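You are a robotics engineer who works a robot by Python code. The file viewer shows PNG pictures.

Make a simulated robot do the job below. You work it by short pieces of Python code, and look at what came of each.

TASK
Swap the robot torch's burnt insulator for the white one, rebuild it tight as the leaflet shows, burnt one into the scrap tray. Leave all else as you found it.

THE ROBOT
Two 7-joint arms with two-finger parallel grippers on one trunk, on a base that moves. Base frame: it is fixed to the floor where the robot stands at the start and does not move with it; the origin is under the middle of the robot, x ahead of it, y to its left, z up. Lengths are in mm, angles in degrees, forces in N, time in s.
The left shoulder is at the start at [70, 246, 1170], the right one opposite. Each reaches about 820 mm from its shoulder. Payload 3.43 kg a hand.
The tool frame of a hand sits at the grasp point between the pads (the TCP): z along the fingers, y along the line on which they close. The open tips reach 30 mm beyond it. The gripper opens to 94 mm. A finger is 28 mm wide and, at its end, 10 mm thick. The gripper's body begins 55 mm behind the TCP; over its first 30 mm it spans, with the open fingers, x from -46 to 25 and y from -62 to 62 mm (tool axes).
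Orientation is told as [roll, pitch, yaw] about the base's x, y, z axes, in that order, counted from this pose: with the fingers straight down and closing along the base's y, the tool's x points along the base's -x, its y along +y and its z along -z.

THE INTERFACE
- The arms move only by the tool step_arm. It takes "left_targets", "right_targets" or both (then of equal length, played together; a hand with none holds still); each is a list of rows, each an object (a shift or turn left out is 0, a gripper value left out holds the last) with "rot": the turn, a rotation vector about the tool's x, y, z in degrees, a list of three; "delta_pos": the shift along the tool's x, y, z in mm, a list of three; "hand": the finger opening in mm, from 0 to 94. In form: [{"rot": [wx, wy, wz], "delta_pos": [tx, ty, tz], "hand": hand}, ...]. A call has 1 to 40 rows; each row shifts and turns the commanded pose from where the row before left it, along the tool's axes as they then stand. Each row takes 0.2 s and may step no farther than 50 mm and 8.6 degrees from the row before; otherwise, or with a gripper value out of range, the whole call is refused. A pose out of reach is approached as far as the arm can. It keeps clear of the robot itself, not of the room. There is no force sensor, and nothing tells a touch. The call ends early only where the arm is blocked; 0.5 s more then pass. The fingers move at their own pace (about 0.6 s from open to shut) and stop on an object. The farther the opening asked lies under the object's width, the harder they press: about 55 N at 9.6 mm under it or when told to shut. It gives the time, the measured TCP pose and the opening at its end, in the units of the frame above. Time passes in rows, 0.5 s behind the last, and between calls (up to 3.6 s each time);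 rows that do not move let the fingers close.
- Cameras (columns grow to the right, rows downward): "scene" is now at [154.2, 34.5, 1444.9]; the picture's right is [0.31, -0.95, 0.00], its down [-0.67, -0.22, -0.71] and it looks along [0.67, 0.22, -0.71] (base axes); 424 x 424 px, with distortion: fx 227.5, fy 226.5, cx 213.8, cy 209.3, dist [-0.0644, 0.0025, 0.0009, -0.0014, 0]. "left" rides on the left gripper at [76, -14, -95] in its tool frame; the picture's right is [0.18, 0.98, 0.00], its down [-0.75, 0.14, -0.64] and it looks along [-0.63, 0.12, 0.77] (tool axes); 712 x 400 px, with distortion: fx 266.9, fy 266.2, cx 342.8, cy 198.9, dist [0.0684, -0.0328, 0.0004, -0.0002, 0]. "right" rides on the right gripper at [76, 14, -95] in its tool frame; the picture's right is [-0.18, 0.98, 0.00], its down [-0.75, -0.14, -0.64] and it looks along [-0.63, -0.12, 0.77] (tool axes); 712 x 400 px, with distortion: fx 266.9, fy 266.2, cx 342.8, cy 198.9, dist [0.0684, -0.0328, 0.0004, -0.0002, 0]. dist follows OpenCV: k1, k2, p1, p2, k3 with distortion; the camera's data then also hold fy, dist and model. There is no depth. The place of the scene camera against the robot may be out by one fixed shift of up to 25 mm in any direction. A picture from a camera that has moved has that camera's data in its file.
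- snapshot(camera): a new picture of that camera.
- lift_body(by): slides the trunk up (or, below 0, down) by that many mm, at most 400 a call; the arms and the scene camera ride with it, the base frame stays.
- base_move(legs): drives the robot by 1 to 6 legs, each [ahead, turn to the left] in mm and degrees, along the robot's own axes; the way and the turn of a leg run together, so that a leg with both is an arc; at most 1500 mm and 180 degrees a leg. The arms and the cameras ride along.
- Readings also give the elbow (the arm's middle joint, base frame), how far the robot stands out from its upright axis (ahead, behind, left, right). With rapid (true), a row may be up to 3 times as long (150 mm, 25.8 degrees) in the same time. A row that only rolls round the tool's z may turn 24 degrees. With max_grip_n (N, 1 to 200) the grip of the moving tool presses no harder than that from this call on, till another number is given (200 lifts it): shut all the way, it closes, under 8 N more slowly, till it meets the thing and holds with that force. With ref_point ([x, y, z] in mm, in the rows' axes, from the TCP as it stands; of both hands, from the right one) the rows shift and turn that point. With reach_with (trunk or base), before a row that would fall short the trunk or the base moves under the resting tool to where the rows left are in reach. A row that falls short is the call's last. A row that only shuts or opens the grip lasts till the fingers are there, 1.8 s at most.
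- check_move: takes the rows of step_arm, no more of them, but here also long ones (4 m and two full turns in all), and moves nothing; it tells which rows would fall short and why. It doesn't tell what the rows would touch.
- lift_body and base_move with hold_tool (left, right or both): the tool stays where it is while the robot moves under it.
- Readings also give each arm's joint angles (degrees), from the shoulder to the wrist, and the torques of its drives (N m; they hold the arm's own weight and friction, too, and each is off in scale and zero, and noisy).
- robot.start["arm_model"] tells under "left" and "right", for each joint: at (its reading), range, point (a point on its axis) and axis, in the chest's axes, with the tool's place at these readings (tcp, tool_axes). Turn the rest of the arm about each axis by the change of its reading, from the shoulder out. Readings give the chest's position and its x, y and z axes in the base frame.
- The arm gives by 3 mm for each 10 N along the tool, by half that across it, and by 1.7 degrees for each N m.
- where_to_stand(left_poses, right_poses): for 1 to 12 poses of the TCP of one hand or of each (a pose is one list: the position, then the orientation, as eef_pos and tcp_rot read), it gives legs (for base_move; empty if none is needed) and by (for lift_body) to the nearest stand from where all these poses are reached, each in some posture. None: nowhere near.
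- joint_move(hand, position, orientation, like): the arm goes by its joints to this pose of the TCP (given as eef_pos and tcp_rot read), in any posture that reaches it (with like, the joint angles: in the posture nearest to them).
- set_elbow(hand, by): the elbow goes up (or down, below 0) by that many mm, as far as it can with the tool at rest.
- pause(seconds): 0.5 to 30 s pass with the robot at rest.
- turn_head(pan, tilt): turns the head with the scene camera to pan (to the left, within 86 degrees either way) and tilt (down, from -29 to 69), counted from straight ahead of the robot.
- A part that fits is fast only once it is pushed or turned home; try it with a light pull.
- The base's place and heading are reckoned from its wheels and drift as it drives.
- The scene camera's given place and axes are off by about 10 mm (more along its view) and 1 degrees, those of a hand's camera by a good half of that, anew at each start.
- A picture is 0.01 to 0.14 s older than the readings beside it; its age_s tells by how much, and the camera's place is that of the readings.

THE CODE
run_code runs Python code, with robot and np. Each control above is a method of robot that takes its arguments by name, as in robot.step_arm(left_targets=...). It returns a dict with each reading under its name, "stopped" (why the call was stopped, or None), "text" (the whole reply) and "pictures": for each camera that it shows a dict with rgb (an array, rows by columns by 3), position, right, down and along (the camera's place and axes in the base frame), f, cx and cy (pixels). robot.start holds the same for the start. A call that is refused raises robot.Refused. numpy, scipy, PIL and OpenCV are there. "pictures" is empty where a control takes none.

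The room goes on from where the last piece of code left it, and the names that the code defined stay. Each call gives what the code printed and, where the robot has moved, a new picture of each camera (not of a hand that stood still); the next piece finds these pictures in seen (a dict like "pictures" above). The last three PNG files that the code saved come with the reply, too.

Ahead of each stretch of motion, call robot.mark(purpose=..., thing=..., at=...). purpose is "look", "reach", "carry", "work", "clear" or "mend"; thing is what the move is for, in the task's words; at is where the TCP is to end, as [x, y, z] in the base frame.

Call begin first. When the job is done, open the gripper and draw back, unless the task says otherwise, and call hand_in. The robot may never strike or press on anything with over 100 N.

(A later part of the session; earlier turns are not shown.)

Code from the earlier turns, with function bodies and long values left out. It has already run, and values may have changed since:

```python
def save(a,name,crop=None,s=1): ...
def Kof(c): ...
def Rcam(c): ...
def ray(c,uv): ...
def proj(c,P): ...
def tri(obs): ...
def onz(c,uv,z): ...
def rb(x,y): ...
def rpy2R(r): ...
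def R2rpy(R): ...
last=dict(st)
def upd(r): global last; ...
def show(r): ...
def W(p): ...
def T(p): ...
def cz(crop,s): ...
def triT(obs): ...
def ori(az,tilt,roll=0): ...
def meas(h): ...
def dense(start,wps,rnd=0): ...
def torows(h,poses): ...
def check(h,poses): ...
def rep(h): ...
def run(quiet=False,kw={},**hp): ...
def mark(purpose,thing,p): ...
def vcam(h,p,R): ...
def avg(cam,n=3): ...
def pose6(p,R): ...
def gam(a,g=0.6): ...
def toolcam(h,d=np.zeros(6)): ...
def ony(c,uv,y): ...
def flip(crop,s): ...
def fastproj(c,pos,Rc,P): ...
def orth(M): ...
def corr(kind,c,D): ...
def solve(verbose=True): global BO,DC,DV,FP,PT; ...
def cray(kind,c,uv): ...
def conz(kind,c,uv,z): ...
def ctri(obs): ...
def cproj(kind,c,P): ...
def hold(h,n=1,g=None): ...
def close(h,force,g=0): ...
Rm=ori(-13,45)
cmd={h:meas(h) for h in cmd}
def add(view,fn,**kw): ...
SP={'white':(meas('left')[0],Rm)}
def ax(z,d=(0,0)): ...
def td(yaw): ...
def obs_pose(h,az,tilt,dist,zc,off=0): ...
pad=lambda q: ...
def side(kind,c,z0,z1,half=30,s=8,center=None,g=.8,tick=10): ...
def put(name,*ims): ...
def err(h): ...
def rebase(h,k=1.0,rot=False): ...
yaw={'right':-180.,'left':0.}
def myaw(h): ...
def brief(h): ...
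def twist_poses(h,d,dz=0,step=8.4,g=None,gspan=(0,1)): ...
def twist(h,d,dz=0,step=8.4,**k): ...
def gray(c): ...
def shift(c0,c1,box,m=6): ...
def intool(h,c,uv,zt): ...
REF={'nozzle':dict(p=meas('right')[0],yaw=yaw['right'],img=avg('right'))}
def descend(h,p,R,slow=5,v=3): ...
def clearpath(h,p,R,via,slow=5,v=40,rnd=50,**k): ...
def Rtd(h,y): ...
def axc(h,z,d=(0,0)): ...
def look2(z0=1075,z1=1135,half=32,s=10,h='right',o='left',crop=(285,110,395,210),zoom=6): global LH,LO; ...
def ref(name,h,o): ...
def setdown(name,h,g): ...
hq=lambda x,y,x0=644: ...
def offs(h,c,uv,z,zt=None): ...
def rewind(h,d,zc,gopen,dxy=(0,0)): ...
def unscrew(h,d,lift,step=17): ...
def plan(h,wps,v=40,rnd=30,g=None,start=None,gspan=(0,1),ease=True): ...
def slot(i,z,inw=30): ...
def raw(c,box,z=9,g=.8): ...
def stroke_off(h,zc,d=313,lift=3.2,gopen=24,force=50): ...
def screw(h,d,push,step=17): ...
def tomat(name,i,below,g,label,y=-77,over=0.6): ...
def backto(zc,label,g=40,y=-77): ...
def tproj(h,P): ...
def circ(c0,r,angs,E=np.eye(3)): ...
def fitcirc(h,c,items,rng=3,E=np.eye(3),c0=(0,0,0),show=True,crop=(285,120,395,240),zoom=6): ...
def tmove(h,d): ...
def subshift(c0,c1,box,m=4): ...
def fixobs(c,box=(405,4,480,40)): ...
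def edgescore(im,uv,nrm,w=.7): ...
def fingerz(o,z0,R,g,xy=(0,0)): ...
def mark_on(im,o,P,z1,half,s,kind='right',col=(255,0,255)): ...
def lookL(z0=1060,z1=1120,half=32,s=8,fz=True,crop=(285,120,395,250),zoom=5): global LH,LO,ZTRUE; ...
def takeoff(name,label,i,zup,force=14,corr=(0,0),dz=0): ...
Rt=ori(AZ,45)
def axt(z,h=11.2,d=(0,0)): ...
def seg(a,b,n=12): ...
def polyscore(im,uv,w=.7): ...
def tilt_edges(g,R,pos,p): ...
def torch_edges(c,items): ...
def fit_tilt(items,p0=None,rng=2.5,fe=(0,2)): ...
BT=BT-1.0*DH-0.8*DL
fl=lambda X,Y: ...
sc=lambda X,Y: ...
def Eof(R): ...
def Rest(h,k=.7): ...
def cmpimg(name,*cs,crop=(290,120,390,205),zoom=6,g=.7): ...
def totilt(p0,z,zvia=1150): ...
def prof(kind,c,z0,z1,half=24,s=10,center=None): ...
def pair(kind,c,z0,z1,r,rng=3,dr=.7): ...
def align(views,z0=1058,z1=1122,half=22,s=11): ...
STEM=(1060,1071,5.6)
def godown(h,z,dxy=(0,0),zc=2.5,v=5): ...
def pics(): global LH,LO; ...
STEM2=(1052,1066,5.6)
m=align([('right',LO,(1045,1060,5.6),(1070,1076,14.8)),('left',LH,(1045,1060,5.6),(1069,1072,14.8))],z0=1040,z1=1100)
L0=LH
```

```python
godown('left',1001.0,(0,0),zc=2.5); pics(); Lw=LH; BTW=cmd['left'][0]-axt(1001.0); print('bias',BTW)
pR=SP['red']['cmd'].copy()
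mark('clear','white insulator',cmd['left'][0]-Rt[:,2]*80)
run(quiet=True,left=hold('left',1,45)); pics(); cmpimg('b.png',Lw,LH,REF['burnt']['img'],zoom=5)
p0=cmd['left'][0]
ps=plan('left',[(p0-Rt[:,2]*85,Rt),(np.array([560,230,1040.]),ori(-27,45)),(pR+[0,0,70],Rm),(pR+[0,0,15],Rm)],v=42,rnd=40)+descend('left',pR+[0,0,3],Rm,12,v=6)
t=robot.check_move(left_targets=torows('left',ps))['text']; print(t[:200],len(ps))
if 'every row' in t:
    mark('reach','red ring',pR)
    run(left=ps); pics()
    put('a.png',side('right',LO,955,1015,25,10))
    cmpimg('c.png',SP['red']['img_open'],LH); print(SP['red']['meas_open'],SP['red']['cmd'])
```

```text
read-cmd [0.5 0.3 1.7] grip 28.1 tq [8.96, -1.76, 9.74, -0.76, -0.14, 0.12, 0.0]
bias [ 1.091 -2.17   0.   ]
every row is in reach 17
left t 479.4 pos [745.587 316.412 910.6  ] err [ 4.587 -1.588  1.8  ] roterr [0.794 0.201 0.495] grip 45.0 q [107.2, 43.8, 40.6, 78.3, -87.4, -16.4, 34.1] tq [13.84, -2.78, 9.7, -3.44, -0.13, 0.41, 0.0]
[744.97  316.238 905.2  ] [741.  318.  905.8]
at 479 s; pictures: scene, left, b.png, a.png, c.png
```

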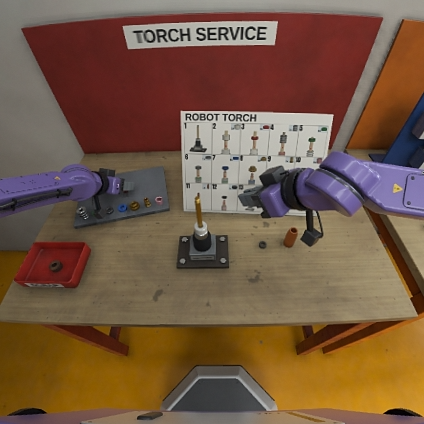

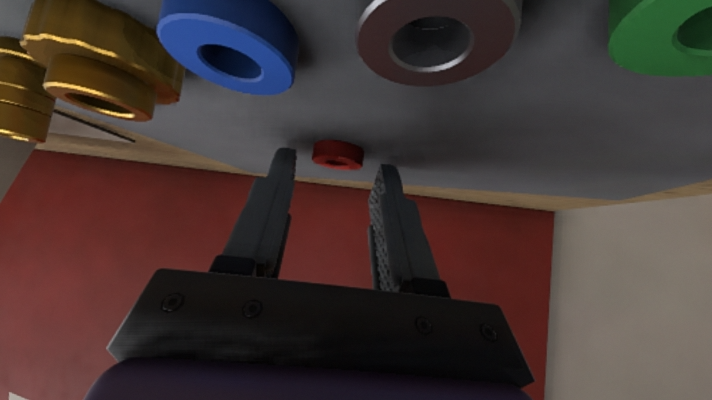

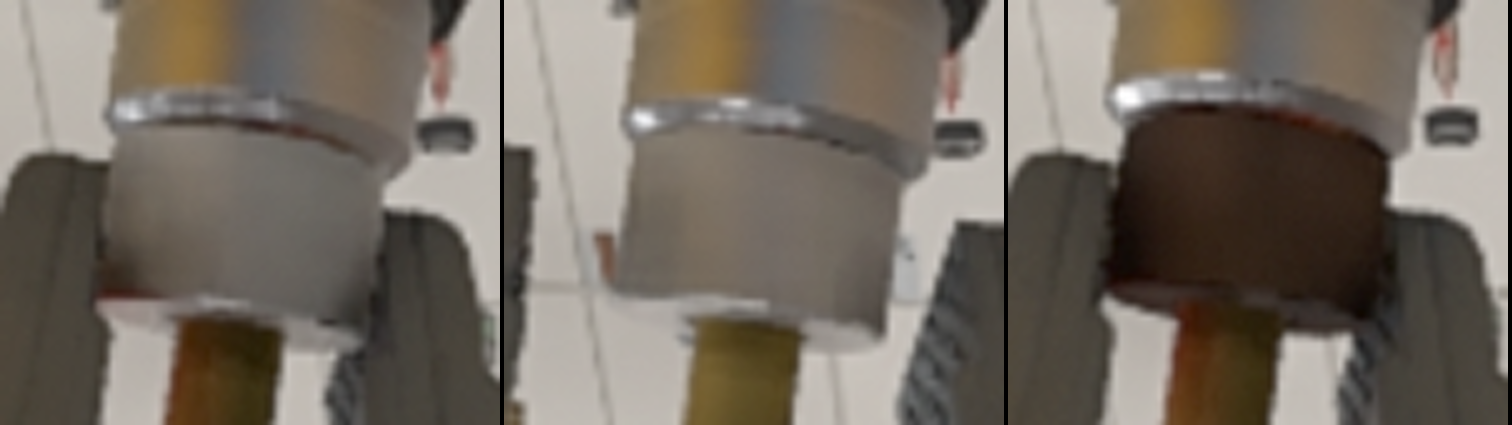

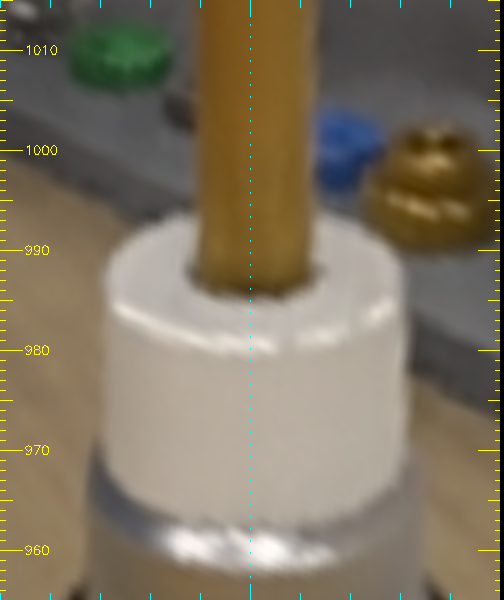

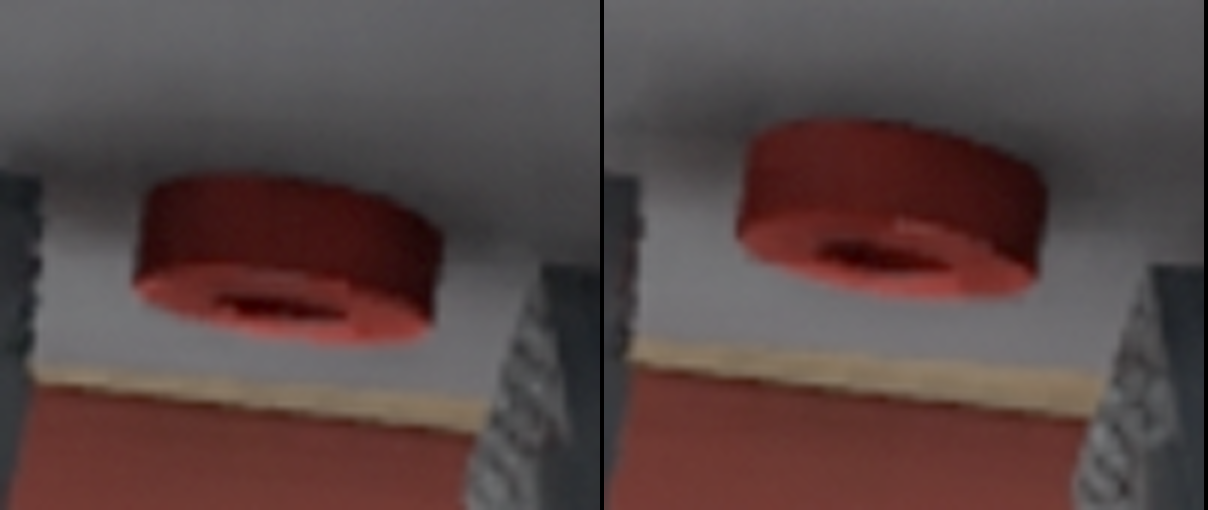

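```python
p1=cmd['left'][0]+[0,0,-3.9]
run(quiet=True,kw=dict(max_grip_n=14),left=[(p1,Rm,None),(p1,Rm,0)]); rep('left'); CR=avg('left')
mark('carry','red ring',axt(1019.7))
if 25.5<last['left_grip_width']<28.5:
    BT=BT+BTW[:2]*.5
    ps=totilt(p1,1122.5,1158)
    run(left=ps); pics()
    m=align([('right',LO,STEM,(1093,1097,13.75)),('left',LH,STEM,(1093,1095,13.75))])
    cmpimg('b.png',REF['red']['up'],CR,LH,zoom=5)
```

```text
left t 481.1 pos [745.243 316.883 904.1  ] err [ 4.243 -1.117 -0.8  ] roterr [0.683 0.001 0.283] grip 27.0 q [106.2, 43.9, 41.3, 78.0, -89.3, -16.4, 35.7] tq [14.13, -1.87, 9.53, -2.52, -0.1, 0.39, -0.03]
left t 485.0 pos [ 508.76    44.105 1125.   ] err [0.475 1.461 2.5  ] roterr [0.253 0.2   0.354] grip 27.0 q [146.0, 41.2, 52.1, 129.3, -80.1, -40.3, 60.9] tq [8.43, -1.76, 9.01, -4.46, -0.28, 0.22, 0.01]
right fixed 0.25 (r 5.75) part 0.25 (r 13.75) -> move 0.00 along [ 0.89 -0.45]
left fixed 0.80 (r 5.80) part 1.25 (r 13.55) -> move -0.45 along [-0.57 -0.82]
move [0.21 0.41]
at 485 s; pictures: scene, left, a.png, b.png
```

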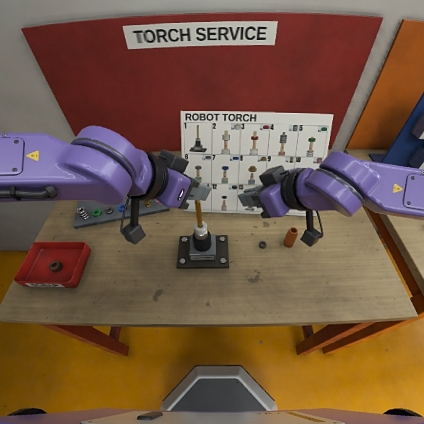

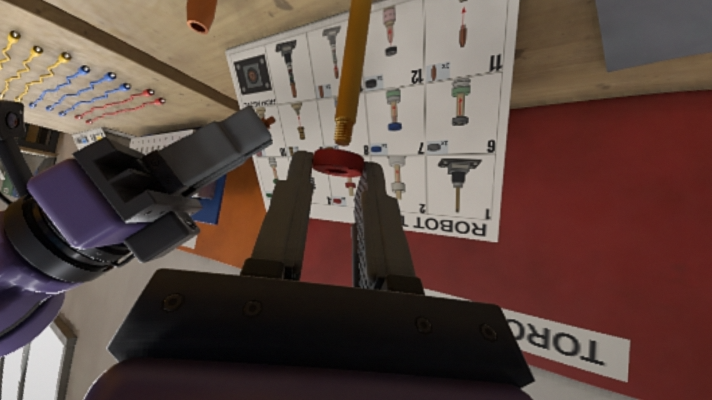

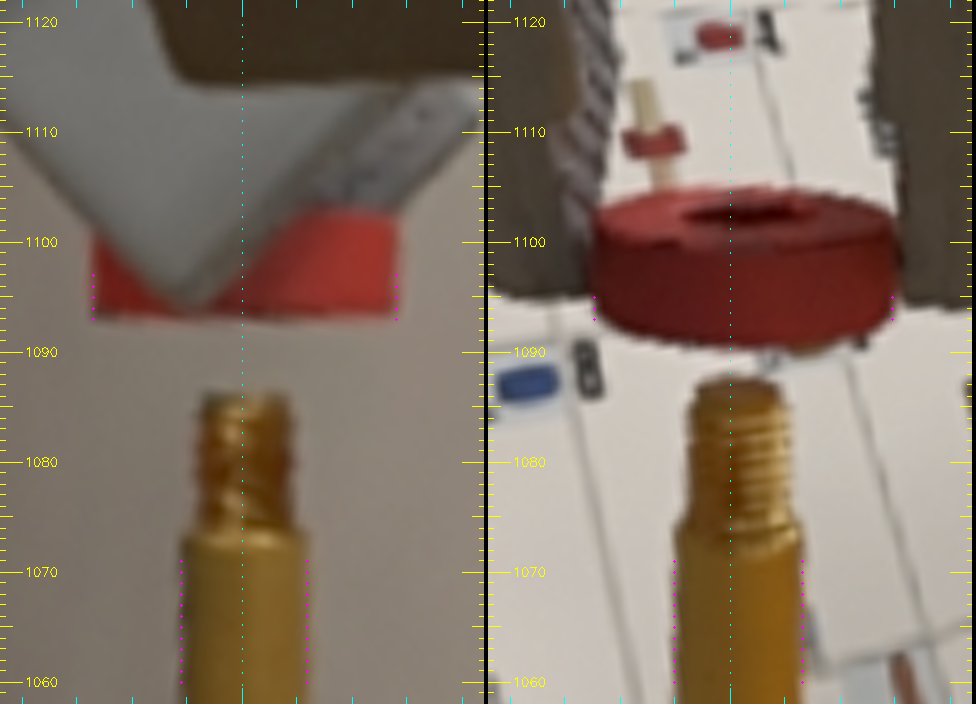

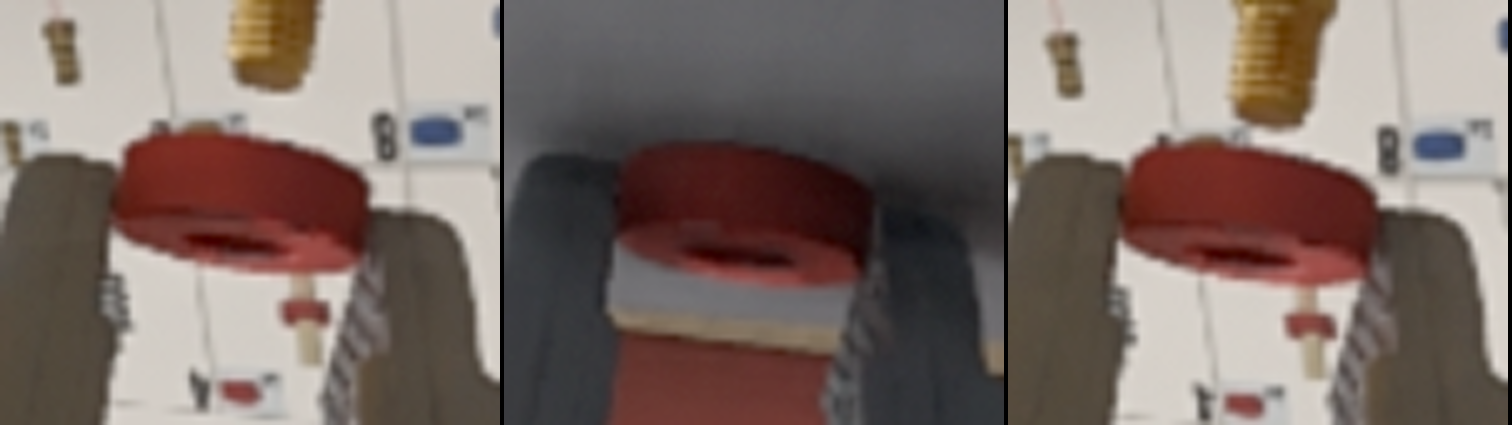

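```python
L0=LH
godown('left',1106.5,m); pics()
m=align([('right',LO,STEM2,(1078,1081,13.75)),('left',LH,STEM2,(1077,1079,13.7))],z0=1045,z1=1108)
import shutil; shutil.copy('a.png','c.png')
if np.linalg.norm(m)<1.3:
    godown('left',1099,m*.85,zc=1.2,v=3.5); pics()
    m=align([('right',LO,(1045,1060,5.6),(1070,1073,13.75)),('left',LH,(1045,1060,5.6),(1069,1071,13.7))],z0=1040,z1=1100)
    cmpimg('b.png',L0,LH)
```

```text
read-cmd [1.9 1.  1.4] grip 27.0 tq [8.52, -1.65, 8.99, -4.17, -0.27, 0.22, -0.03]
right fixed 0.15 (r 5.75) part 0.40 (r 13.60) -> move -0.25 along [ 0.89 -0.45]
left fixed 1.00 (r 5.90) part -0.45 (r 14.15) -> move 1.45 along [-0.58 -0.81]
move [-0.87 -1.16]
at 486 s; pictures: scene, left, a.png, c.png
```

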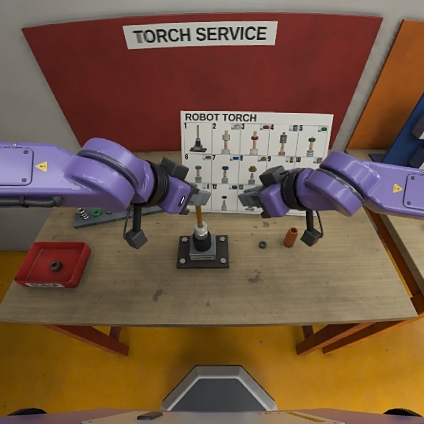

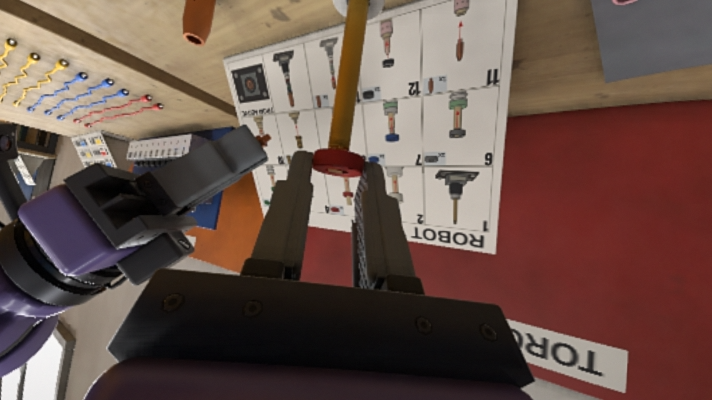

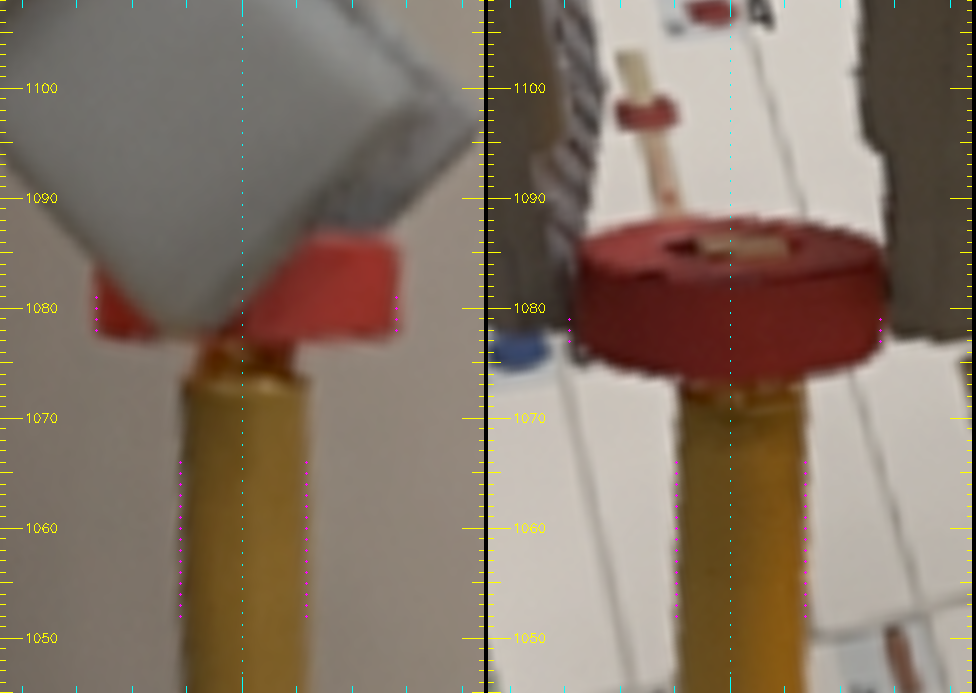

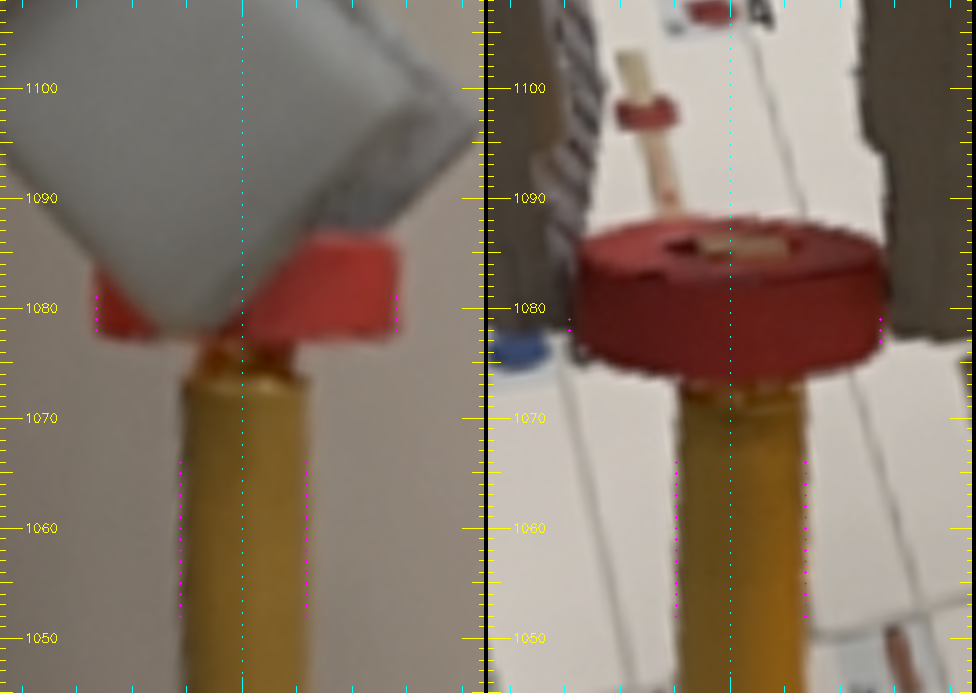

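```python
godown('left',1099,np.array([-.5,-.6]),zc=1.2,v=3.5); pics()
m=align([('right',LO,(1045,1060,5.6),(1070,1073,13.75)),('left',LH,(1045,1060,5.6),(1071,1075,13.8))],z0=1040,z1=1100)
cmpimg('b.png',L0,LH)
```

```text
read-cmd [1.6 1.2 0.4] grip 27.0 tq [8.69, -0.8, 9.9, -3.75, -0.26, 0.05, 0.0]
right fixed 0.25 (r 5.75) part 0.45 (r 13.95) -> move -0.20 along [ 0.89 -0.45]
left fixed 1.05 (r 5.75) part 1.30 (r 14.00) -> move -0.25 along [-0.58 -0.82]
move [-0.05  0.34]
at 487 s; pictures: scene, left, a.png, b.png
```

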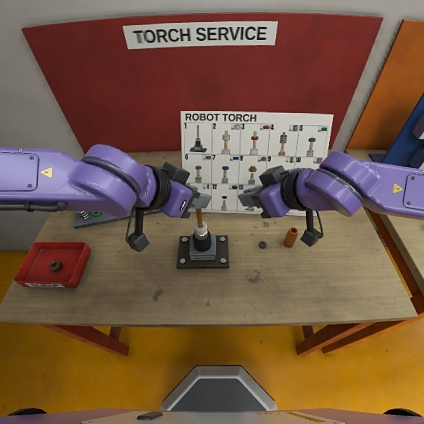

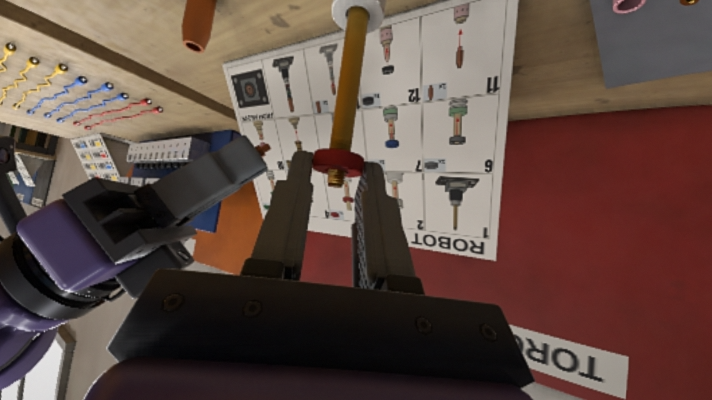

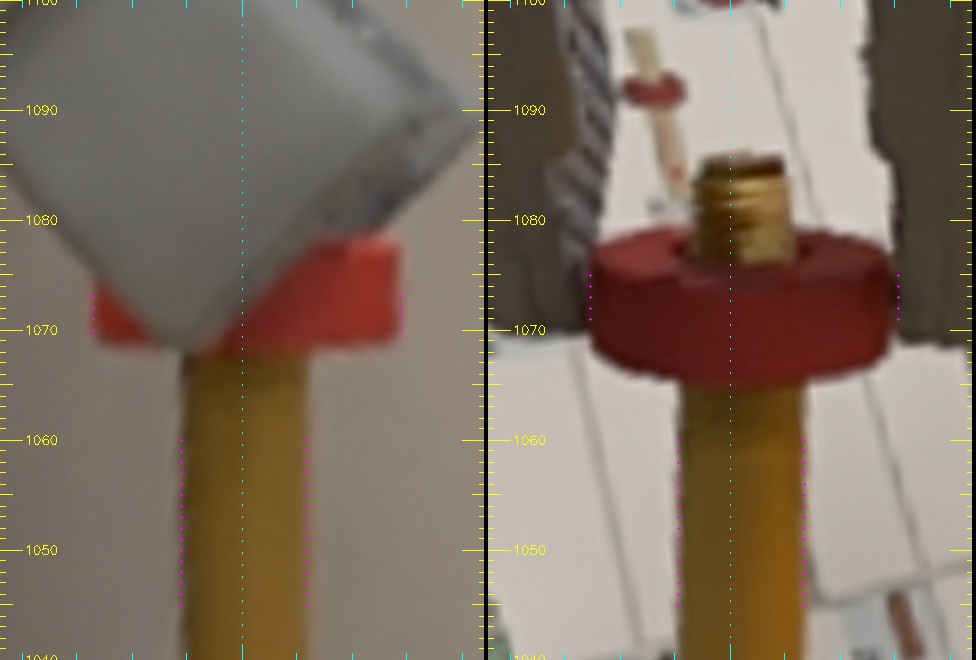

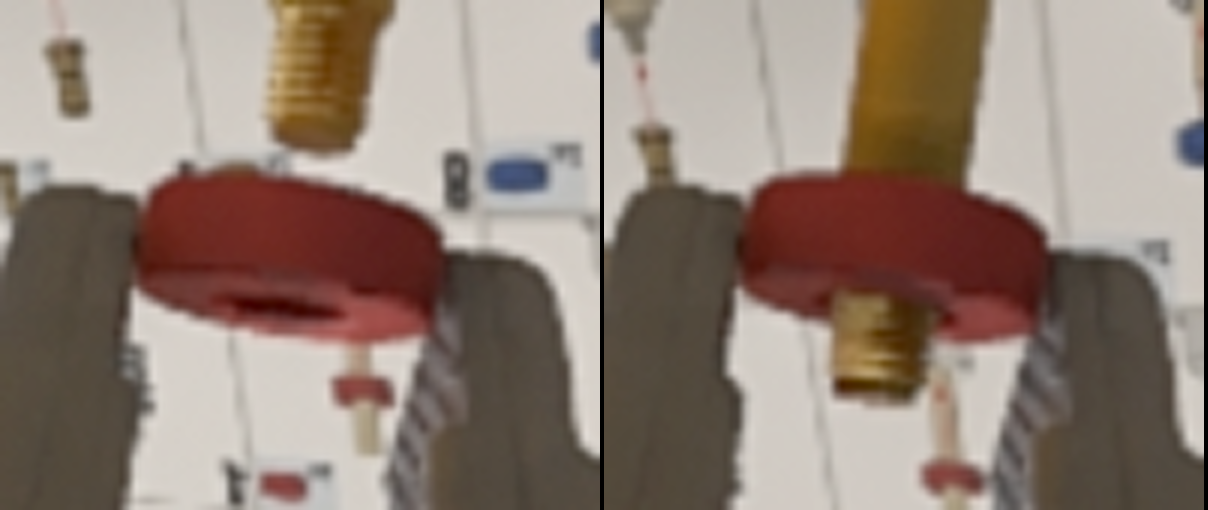

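```python
L0=LH
def slide(h,z,dxy=(0,0),slow=5,v=14):
    p,R=cmd[h]; p2=np.array([p[0]+dxy[0],p[1]+dxy[1],z])
    r=run(quiet=True,**{h:plan(h,[(p2+[0,0,slow],R)],v=v)+descend(h,p2,R,slow,v=2.6)}); print('read-cmd',err(h).round(1),'grip',last[h+'_grip_width'],'tq',last[h+'_joint torques']); return r
slide('left',1018.4,m*.7); pics()
put('a.png',side('right',LO,965,1025,25,10),side('left',LH,965,1025,25,10)); cmpimg('b.png',L0,LH,REF['red']['img'],zoom=5)
```

```text
read-cmd [2.7 0.8 2.9] grip 27.0 tq [9.48, -1.35, 9.84, -2.51, -0.3, -0.08, -0.03]
at 489 s; pictures: scene, left, a.png, b.png
```

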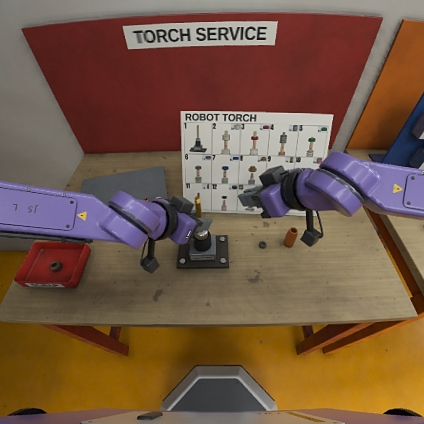

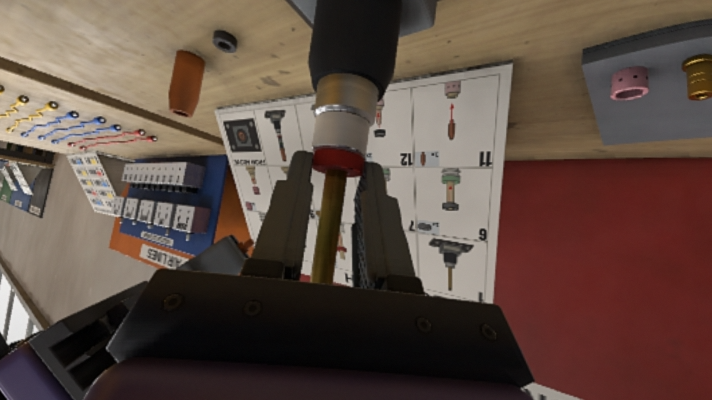

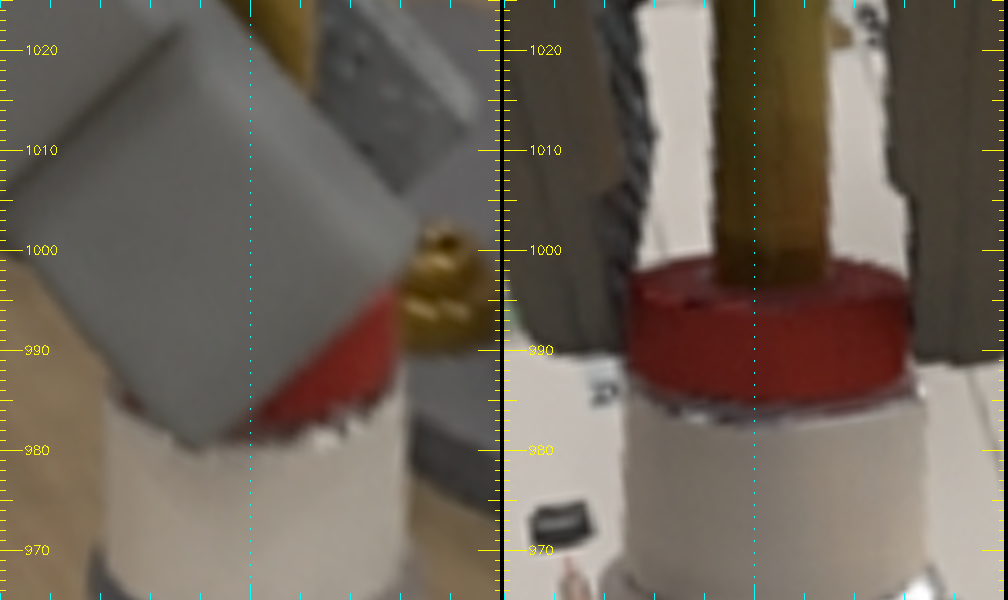

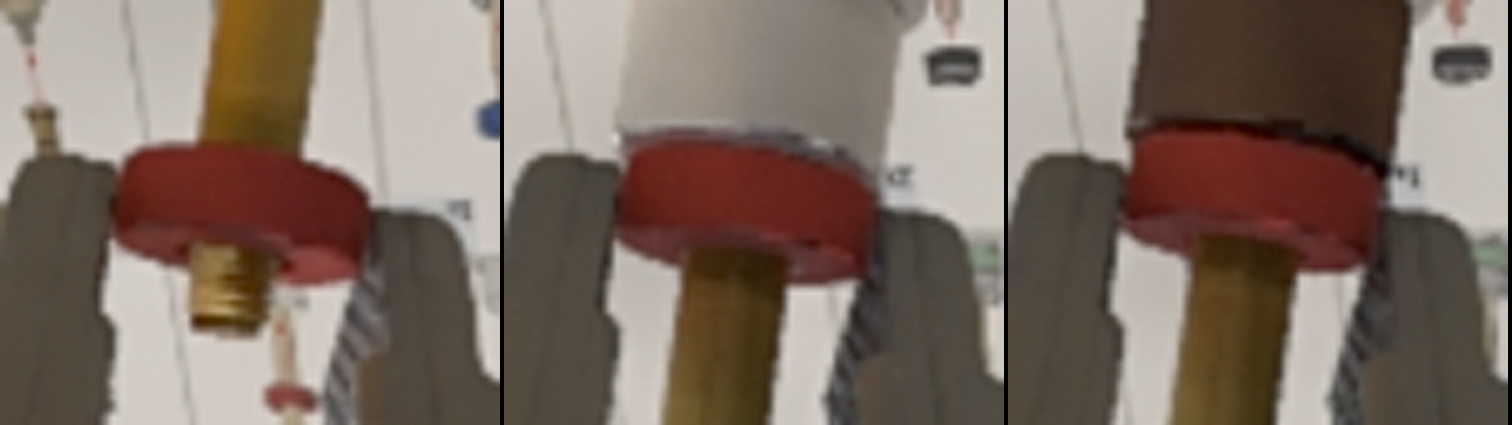

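```python
p0=cmd['left'][0]; pV=SP['sleeve']['cmd'].copy(); Rd=td(-77)
mark('clear','red ring',p0-Rt[:,2]*80)
run(quiet=True,left=hold('left',1,42))
ps=plan('left',[(p0-Rt[:,2]*85,Rt),(np.array([560,270,1070.]),ori(-60,70)),(pV+[0,0,80],Rd),(pV+[0,0,15],Rd)],v=42,rnd=40)+descend('left',pV+[0,0,2],Rd,13,v=6.6)
t=robot.check_move(left_targets=torows('left',ps))['text']; print(t[:200],len(ps))
if 'every row' in t:
    mark('reach','ribbed sleeve',pV)
    run(left=ps); yaw['left']=-77; pics()
    put('a.png',side('right',LO,960,1020,25,10))
    cmpimg('c.png',SP['sleeve']['img'],SP['sleeve']['img_open'],LH,crop=(285,110,395,220),zoom=4); print(SP['sleeve']['meas_open'],SP['sleeve']['cmd'])
```

```text
every row is in reach 17
left t 493.9 pos [642.069 418.543 921.6  ] err [ 4.191 -1.295  1.7  ] roterr [0.2   0.001 0.7  ] grip 42.0 q [110.7, 46.2, 42.5, 66.6, -39.4, -80.4, -45.8] tq [13.31, -3.19, 9.13, -3.47, -0.06, -0.05, -0.09]
[643.944 416.557 918.2  ] [637.878 419.838 917.9  ]
at 494 s; pictures: scene, left, a.png, c.png
```

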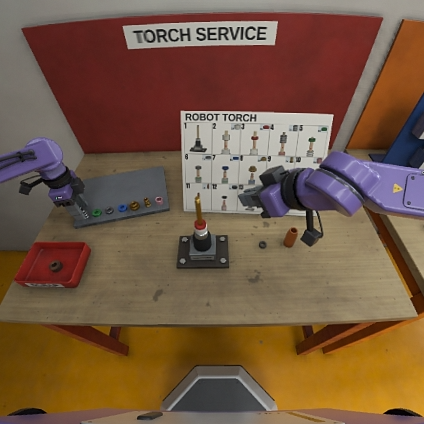

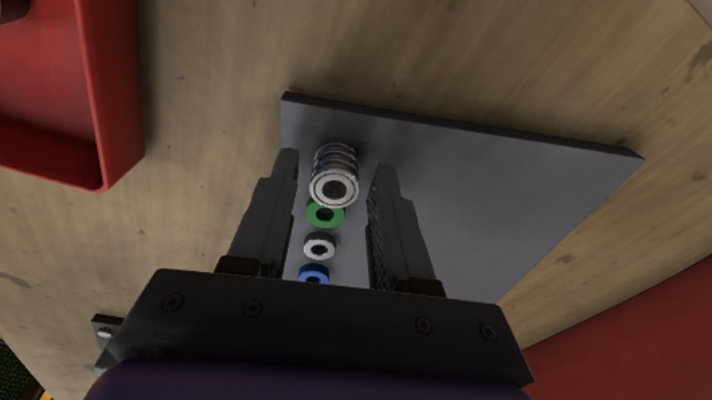

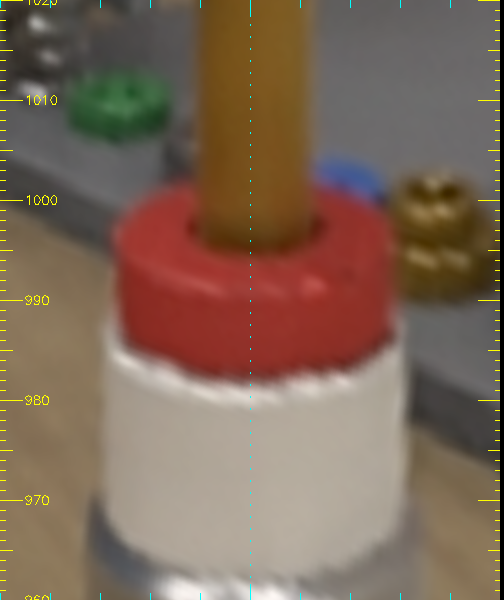

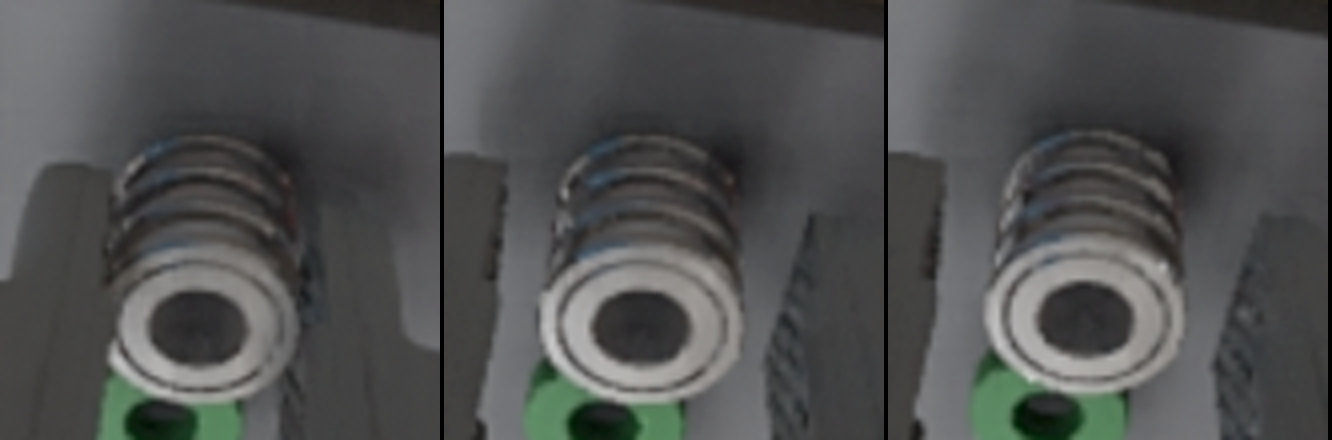

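```python
def totorch(p0,z,y0=-77,y1=-77,zvia=None,d=(0,0)):
    zvia=zvia or z+32; f=lambda t: td(y0+(y1-y0)*t); e=axc('left',0,d)
    return plan('left',[(p0+[0,0,100],f(0)),(p0*[.45,.45,0]+e*.55+[0,0,zvia-12],f(.55)),(e+[0,0,zvia],f(1)),(e+[0,0,z+8],f(1))],v=42,rnd=40)+descend('left',e+[0,0,z],f(1),8,v=5)
p1=cmd['left'][0]+[0,0,-2.0]
run(quiet=True,kw=dict(max_grip_n=14),left=[(p1,Rd,None),(p1,Rd,0)]); brief('left'); CR=avg('left')
mark('carry','ribbed sleeve',ax(1040))
if 25.5<last['left_grip_width']<28.5:
    run(left=totorch(p1,1135)); pics()
    m=align([('right',LO,STEM,(1092,1104,13.5)),('left',LH,(1030,1052,5.6),(1092,1100,13.5))],z0=1025,z1=1125,s=8)
    cmpimg('b.png',REF['sleeve']['up'],CR,LH,crop=(285,90,395,220),zoom=4); print(REF['sleeve']['upcmd'])
```

```text
l yaw -77.7 (lag -0.70) z 918.6 (dz 0.7) xy-AX [124.31 382.7 ] grip 26.8 J7 -46 tq7 -0.07 tq1 13.3
left t 499.3 pos [ 518.041   37.037 1135.8  ] err [0.621 1.292 0.8  ] roterr [0.3   0.002 0.7  ] grip 26.5 q [141.9, 14.1, 53.3, 91.9, -11.8, -90.8, 3.4] tq [11.22, 2.43, 7.68, -5.45, -0.1, -0.02, -0.09]
right fixed 0.30 (r 5.80) part 0.35 (r 13.85) -> move -0.05 along [ 0.89 -0.45]
left fixed 0.20 (r 5.70) part -0.60 (r 13.90) -> move 0.80 along [-0.94 -0.34]
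move [-0.52 -0.91]
[ 517.42    35.745 1140.   ]
at 499 s; pictures: scene, left, a.png, b.png
```

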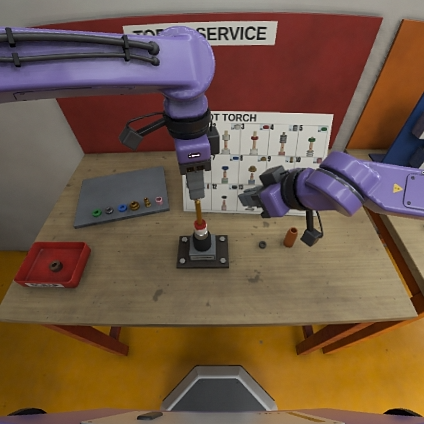

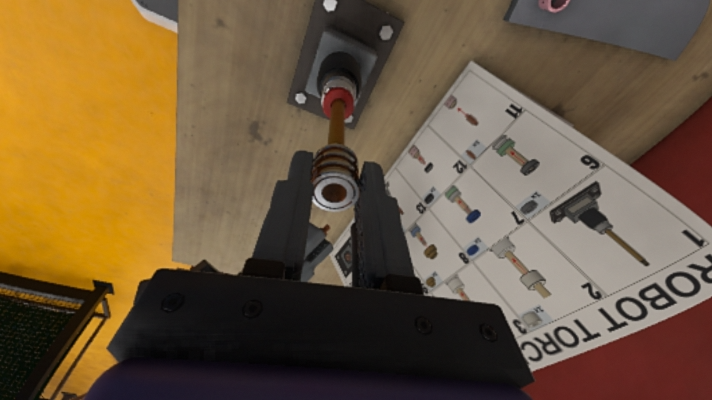

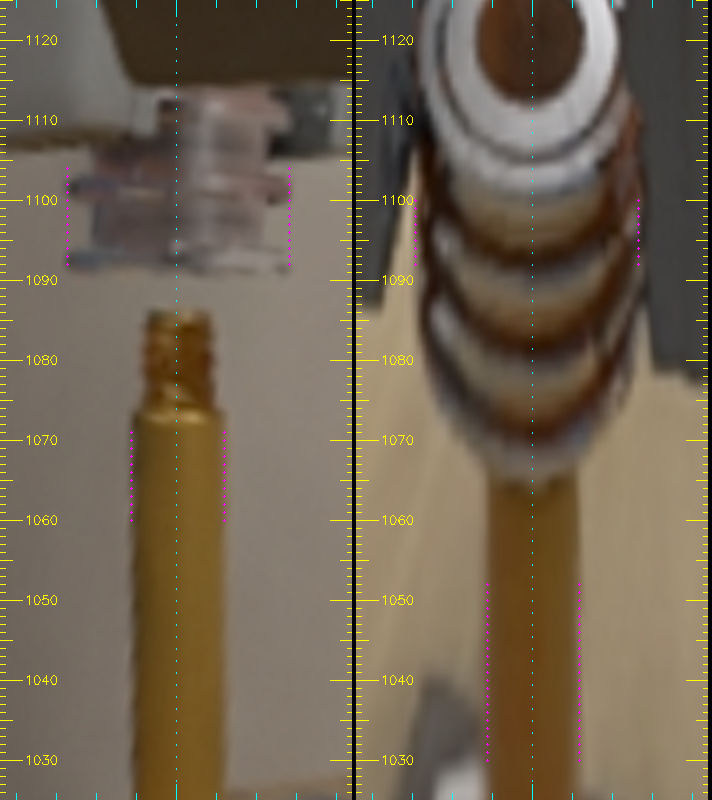

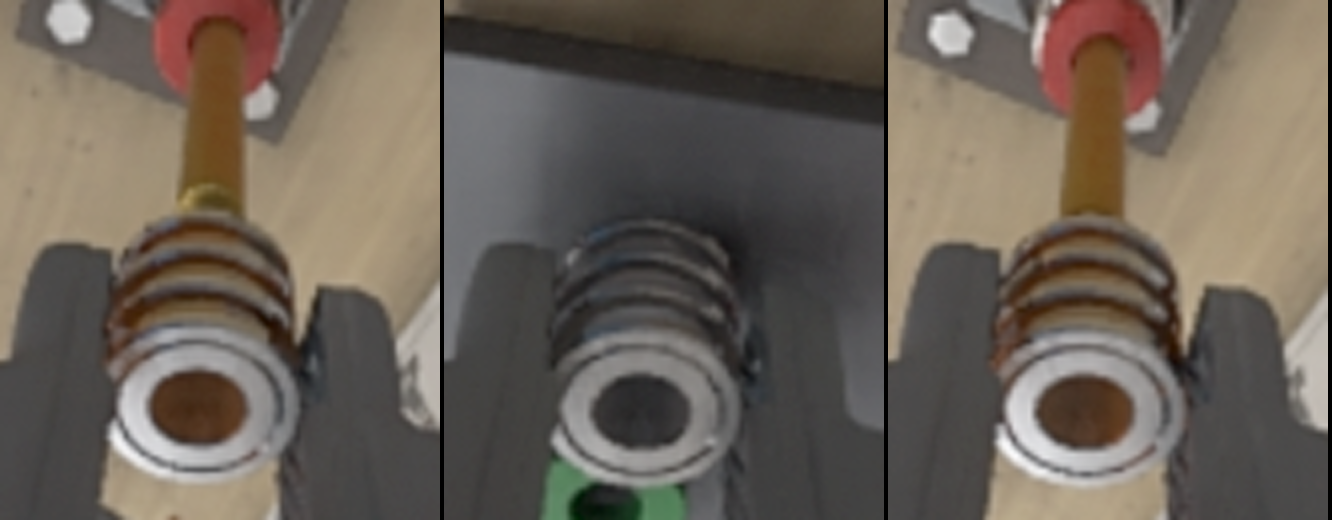

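```python
L0=LH
godown('left',1121,np.array([-.3,-.5])); pics()
m=align([('right',LO,STEM2,(1078,1090,13.7)),('left',LH,(1015,1040,5.6),(1072,1079,13.5))],z0=1010,z1=1110,s=8)
```

```text
read-cmd [0.8 0.5 1.2] grip 26.5 tq [11.15, 2.36, 7.7, -5.52, -0.05, -0.05, -0.06]
right fixed 0.20 (r 5.80) part 1.60 (r 13.00) -> move -1.40 along [ 0.89 -0.45]
left fixed 0.05 (r 5.55) part 1.60 (r 14.20) -> move -1.55 along [-0.94 -0.35]
move [0.28 3.65]
at 500 s; pictures: scene, left, a.png
```

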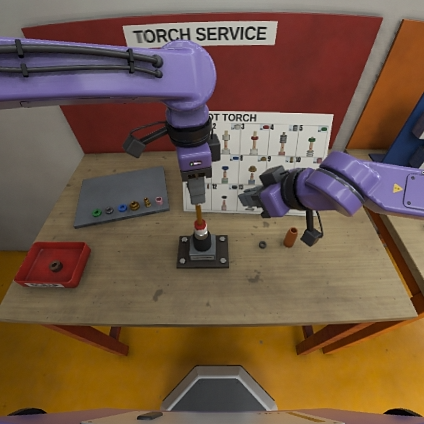

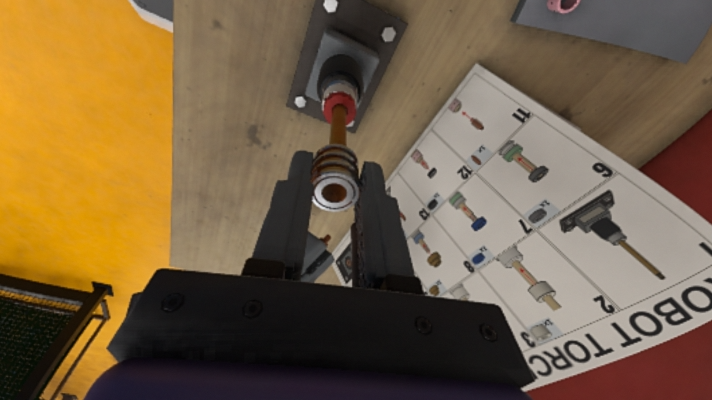

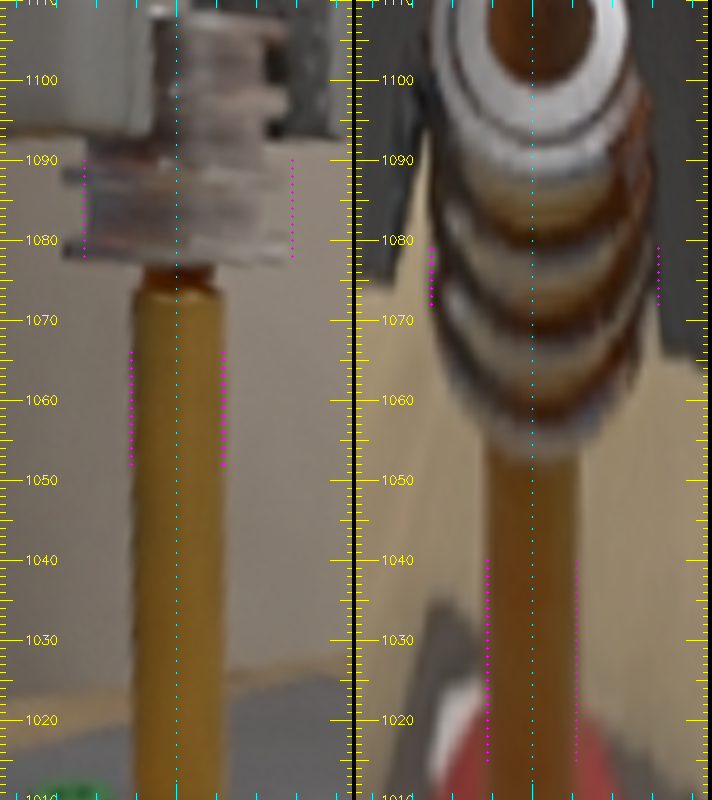

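```python
godown('left',1113.5,np.array([.7,.5]),zc=1.2,v=3.5); pics()
m=align([('right',LO,(1040,1060,5.6),(1073,1078,10.9)),('left',LH,(1015,1035,5.6),(1096,1102,6.7))],z0=1010,z1=1110,s=8)
cmpimg('b.png',L0,LH,crop=(285,110,395,220),zoom=5)
```

```text
read-cmd [1.3 0.1 0.8] grip 26.5 tq [11.09, 1.37, 7.62, -5.95, -0.15, 0.14, -0.07]
right fixed 0.25 (r 5.75) part 0.50 (r 10.50) -> move -0.25 along [ 0.89 -0.45]
left fixed 0.55 (r 5.65) part 0.35 (r 6.65) -> move 0.20 along [-0.94 -0.34]
move [-0.24  0.08]
at 501 s; pictures: scene, left, a.png, b.png
```

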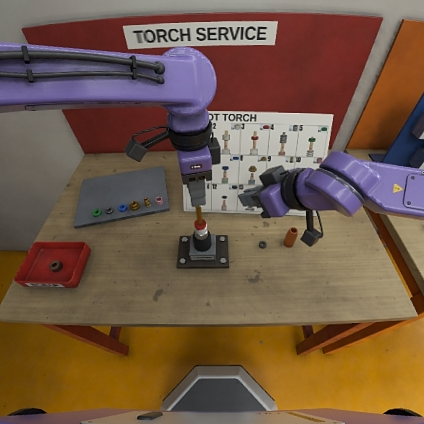

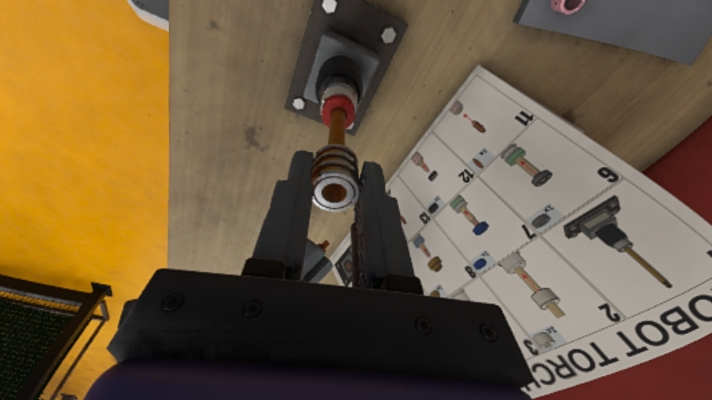

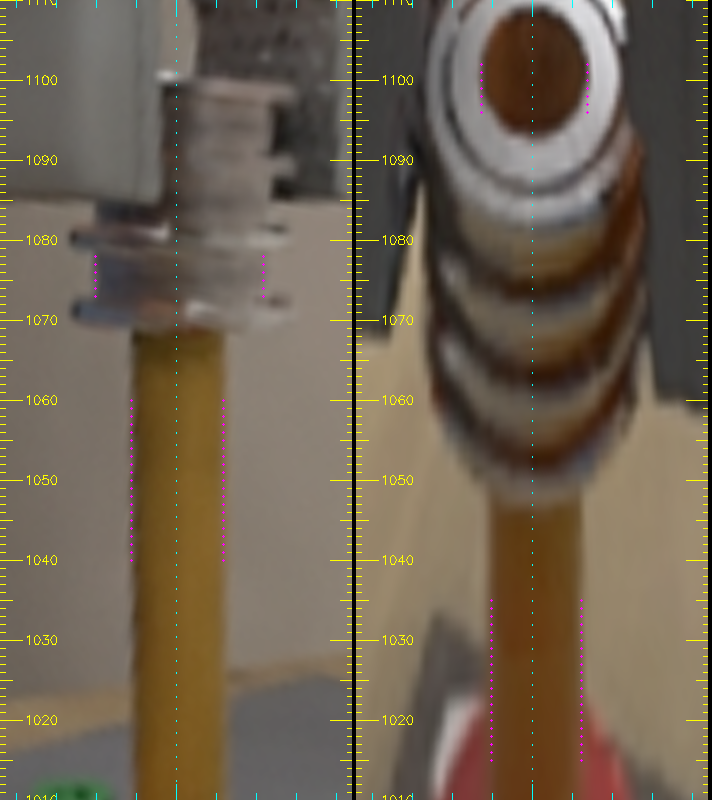

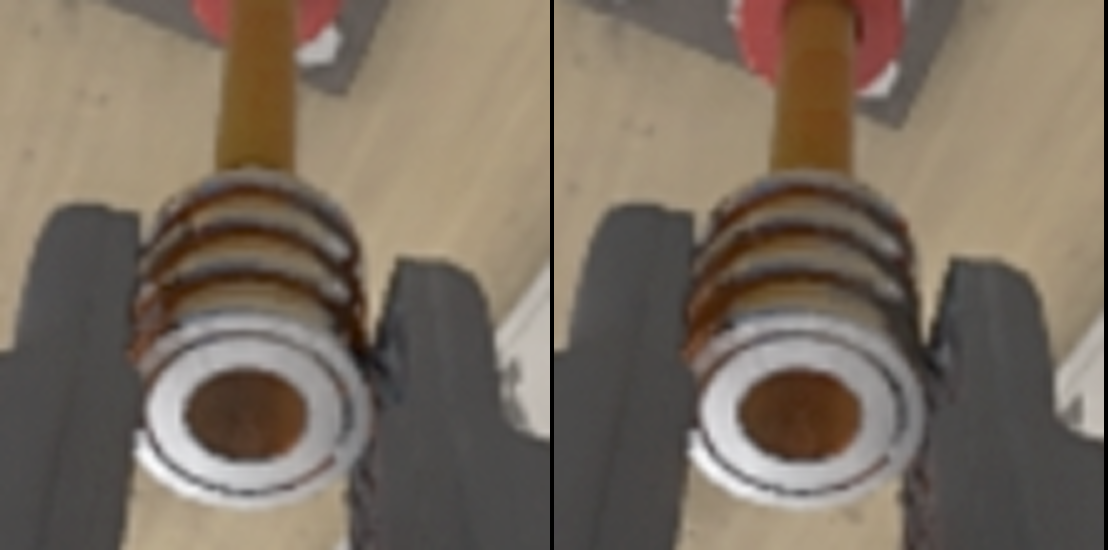

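```python
L0=LH
slide('left',1041.0,m*.7); pics()
put('a.png',side('right',LO,975,1045,25,10),side('right',REF['sleeve']['oimg'],975,1045,25,10)); cmpimg('b.png',L0,LH,REF['sleeve']['img'],crop=(285,110,395,260),zoom=4)
```

```text
read-cmd [0.5 1.8 1.1] grip 26.5 tq [11.5, 1.44, 8.07, -4.99, -0.11, 0.05, -0.06]
at 504 s; pictures: scene, left, a.png, b.png
```

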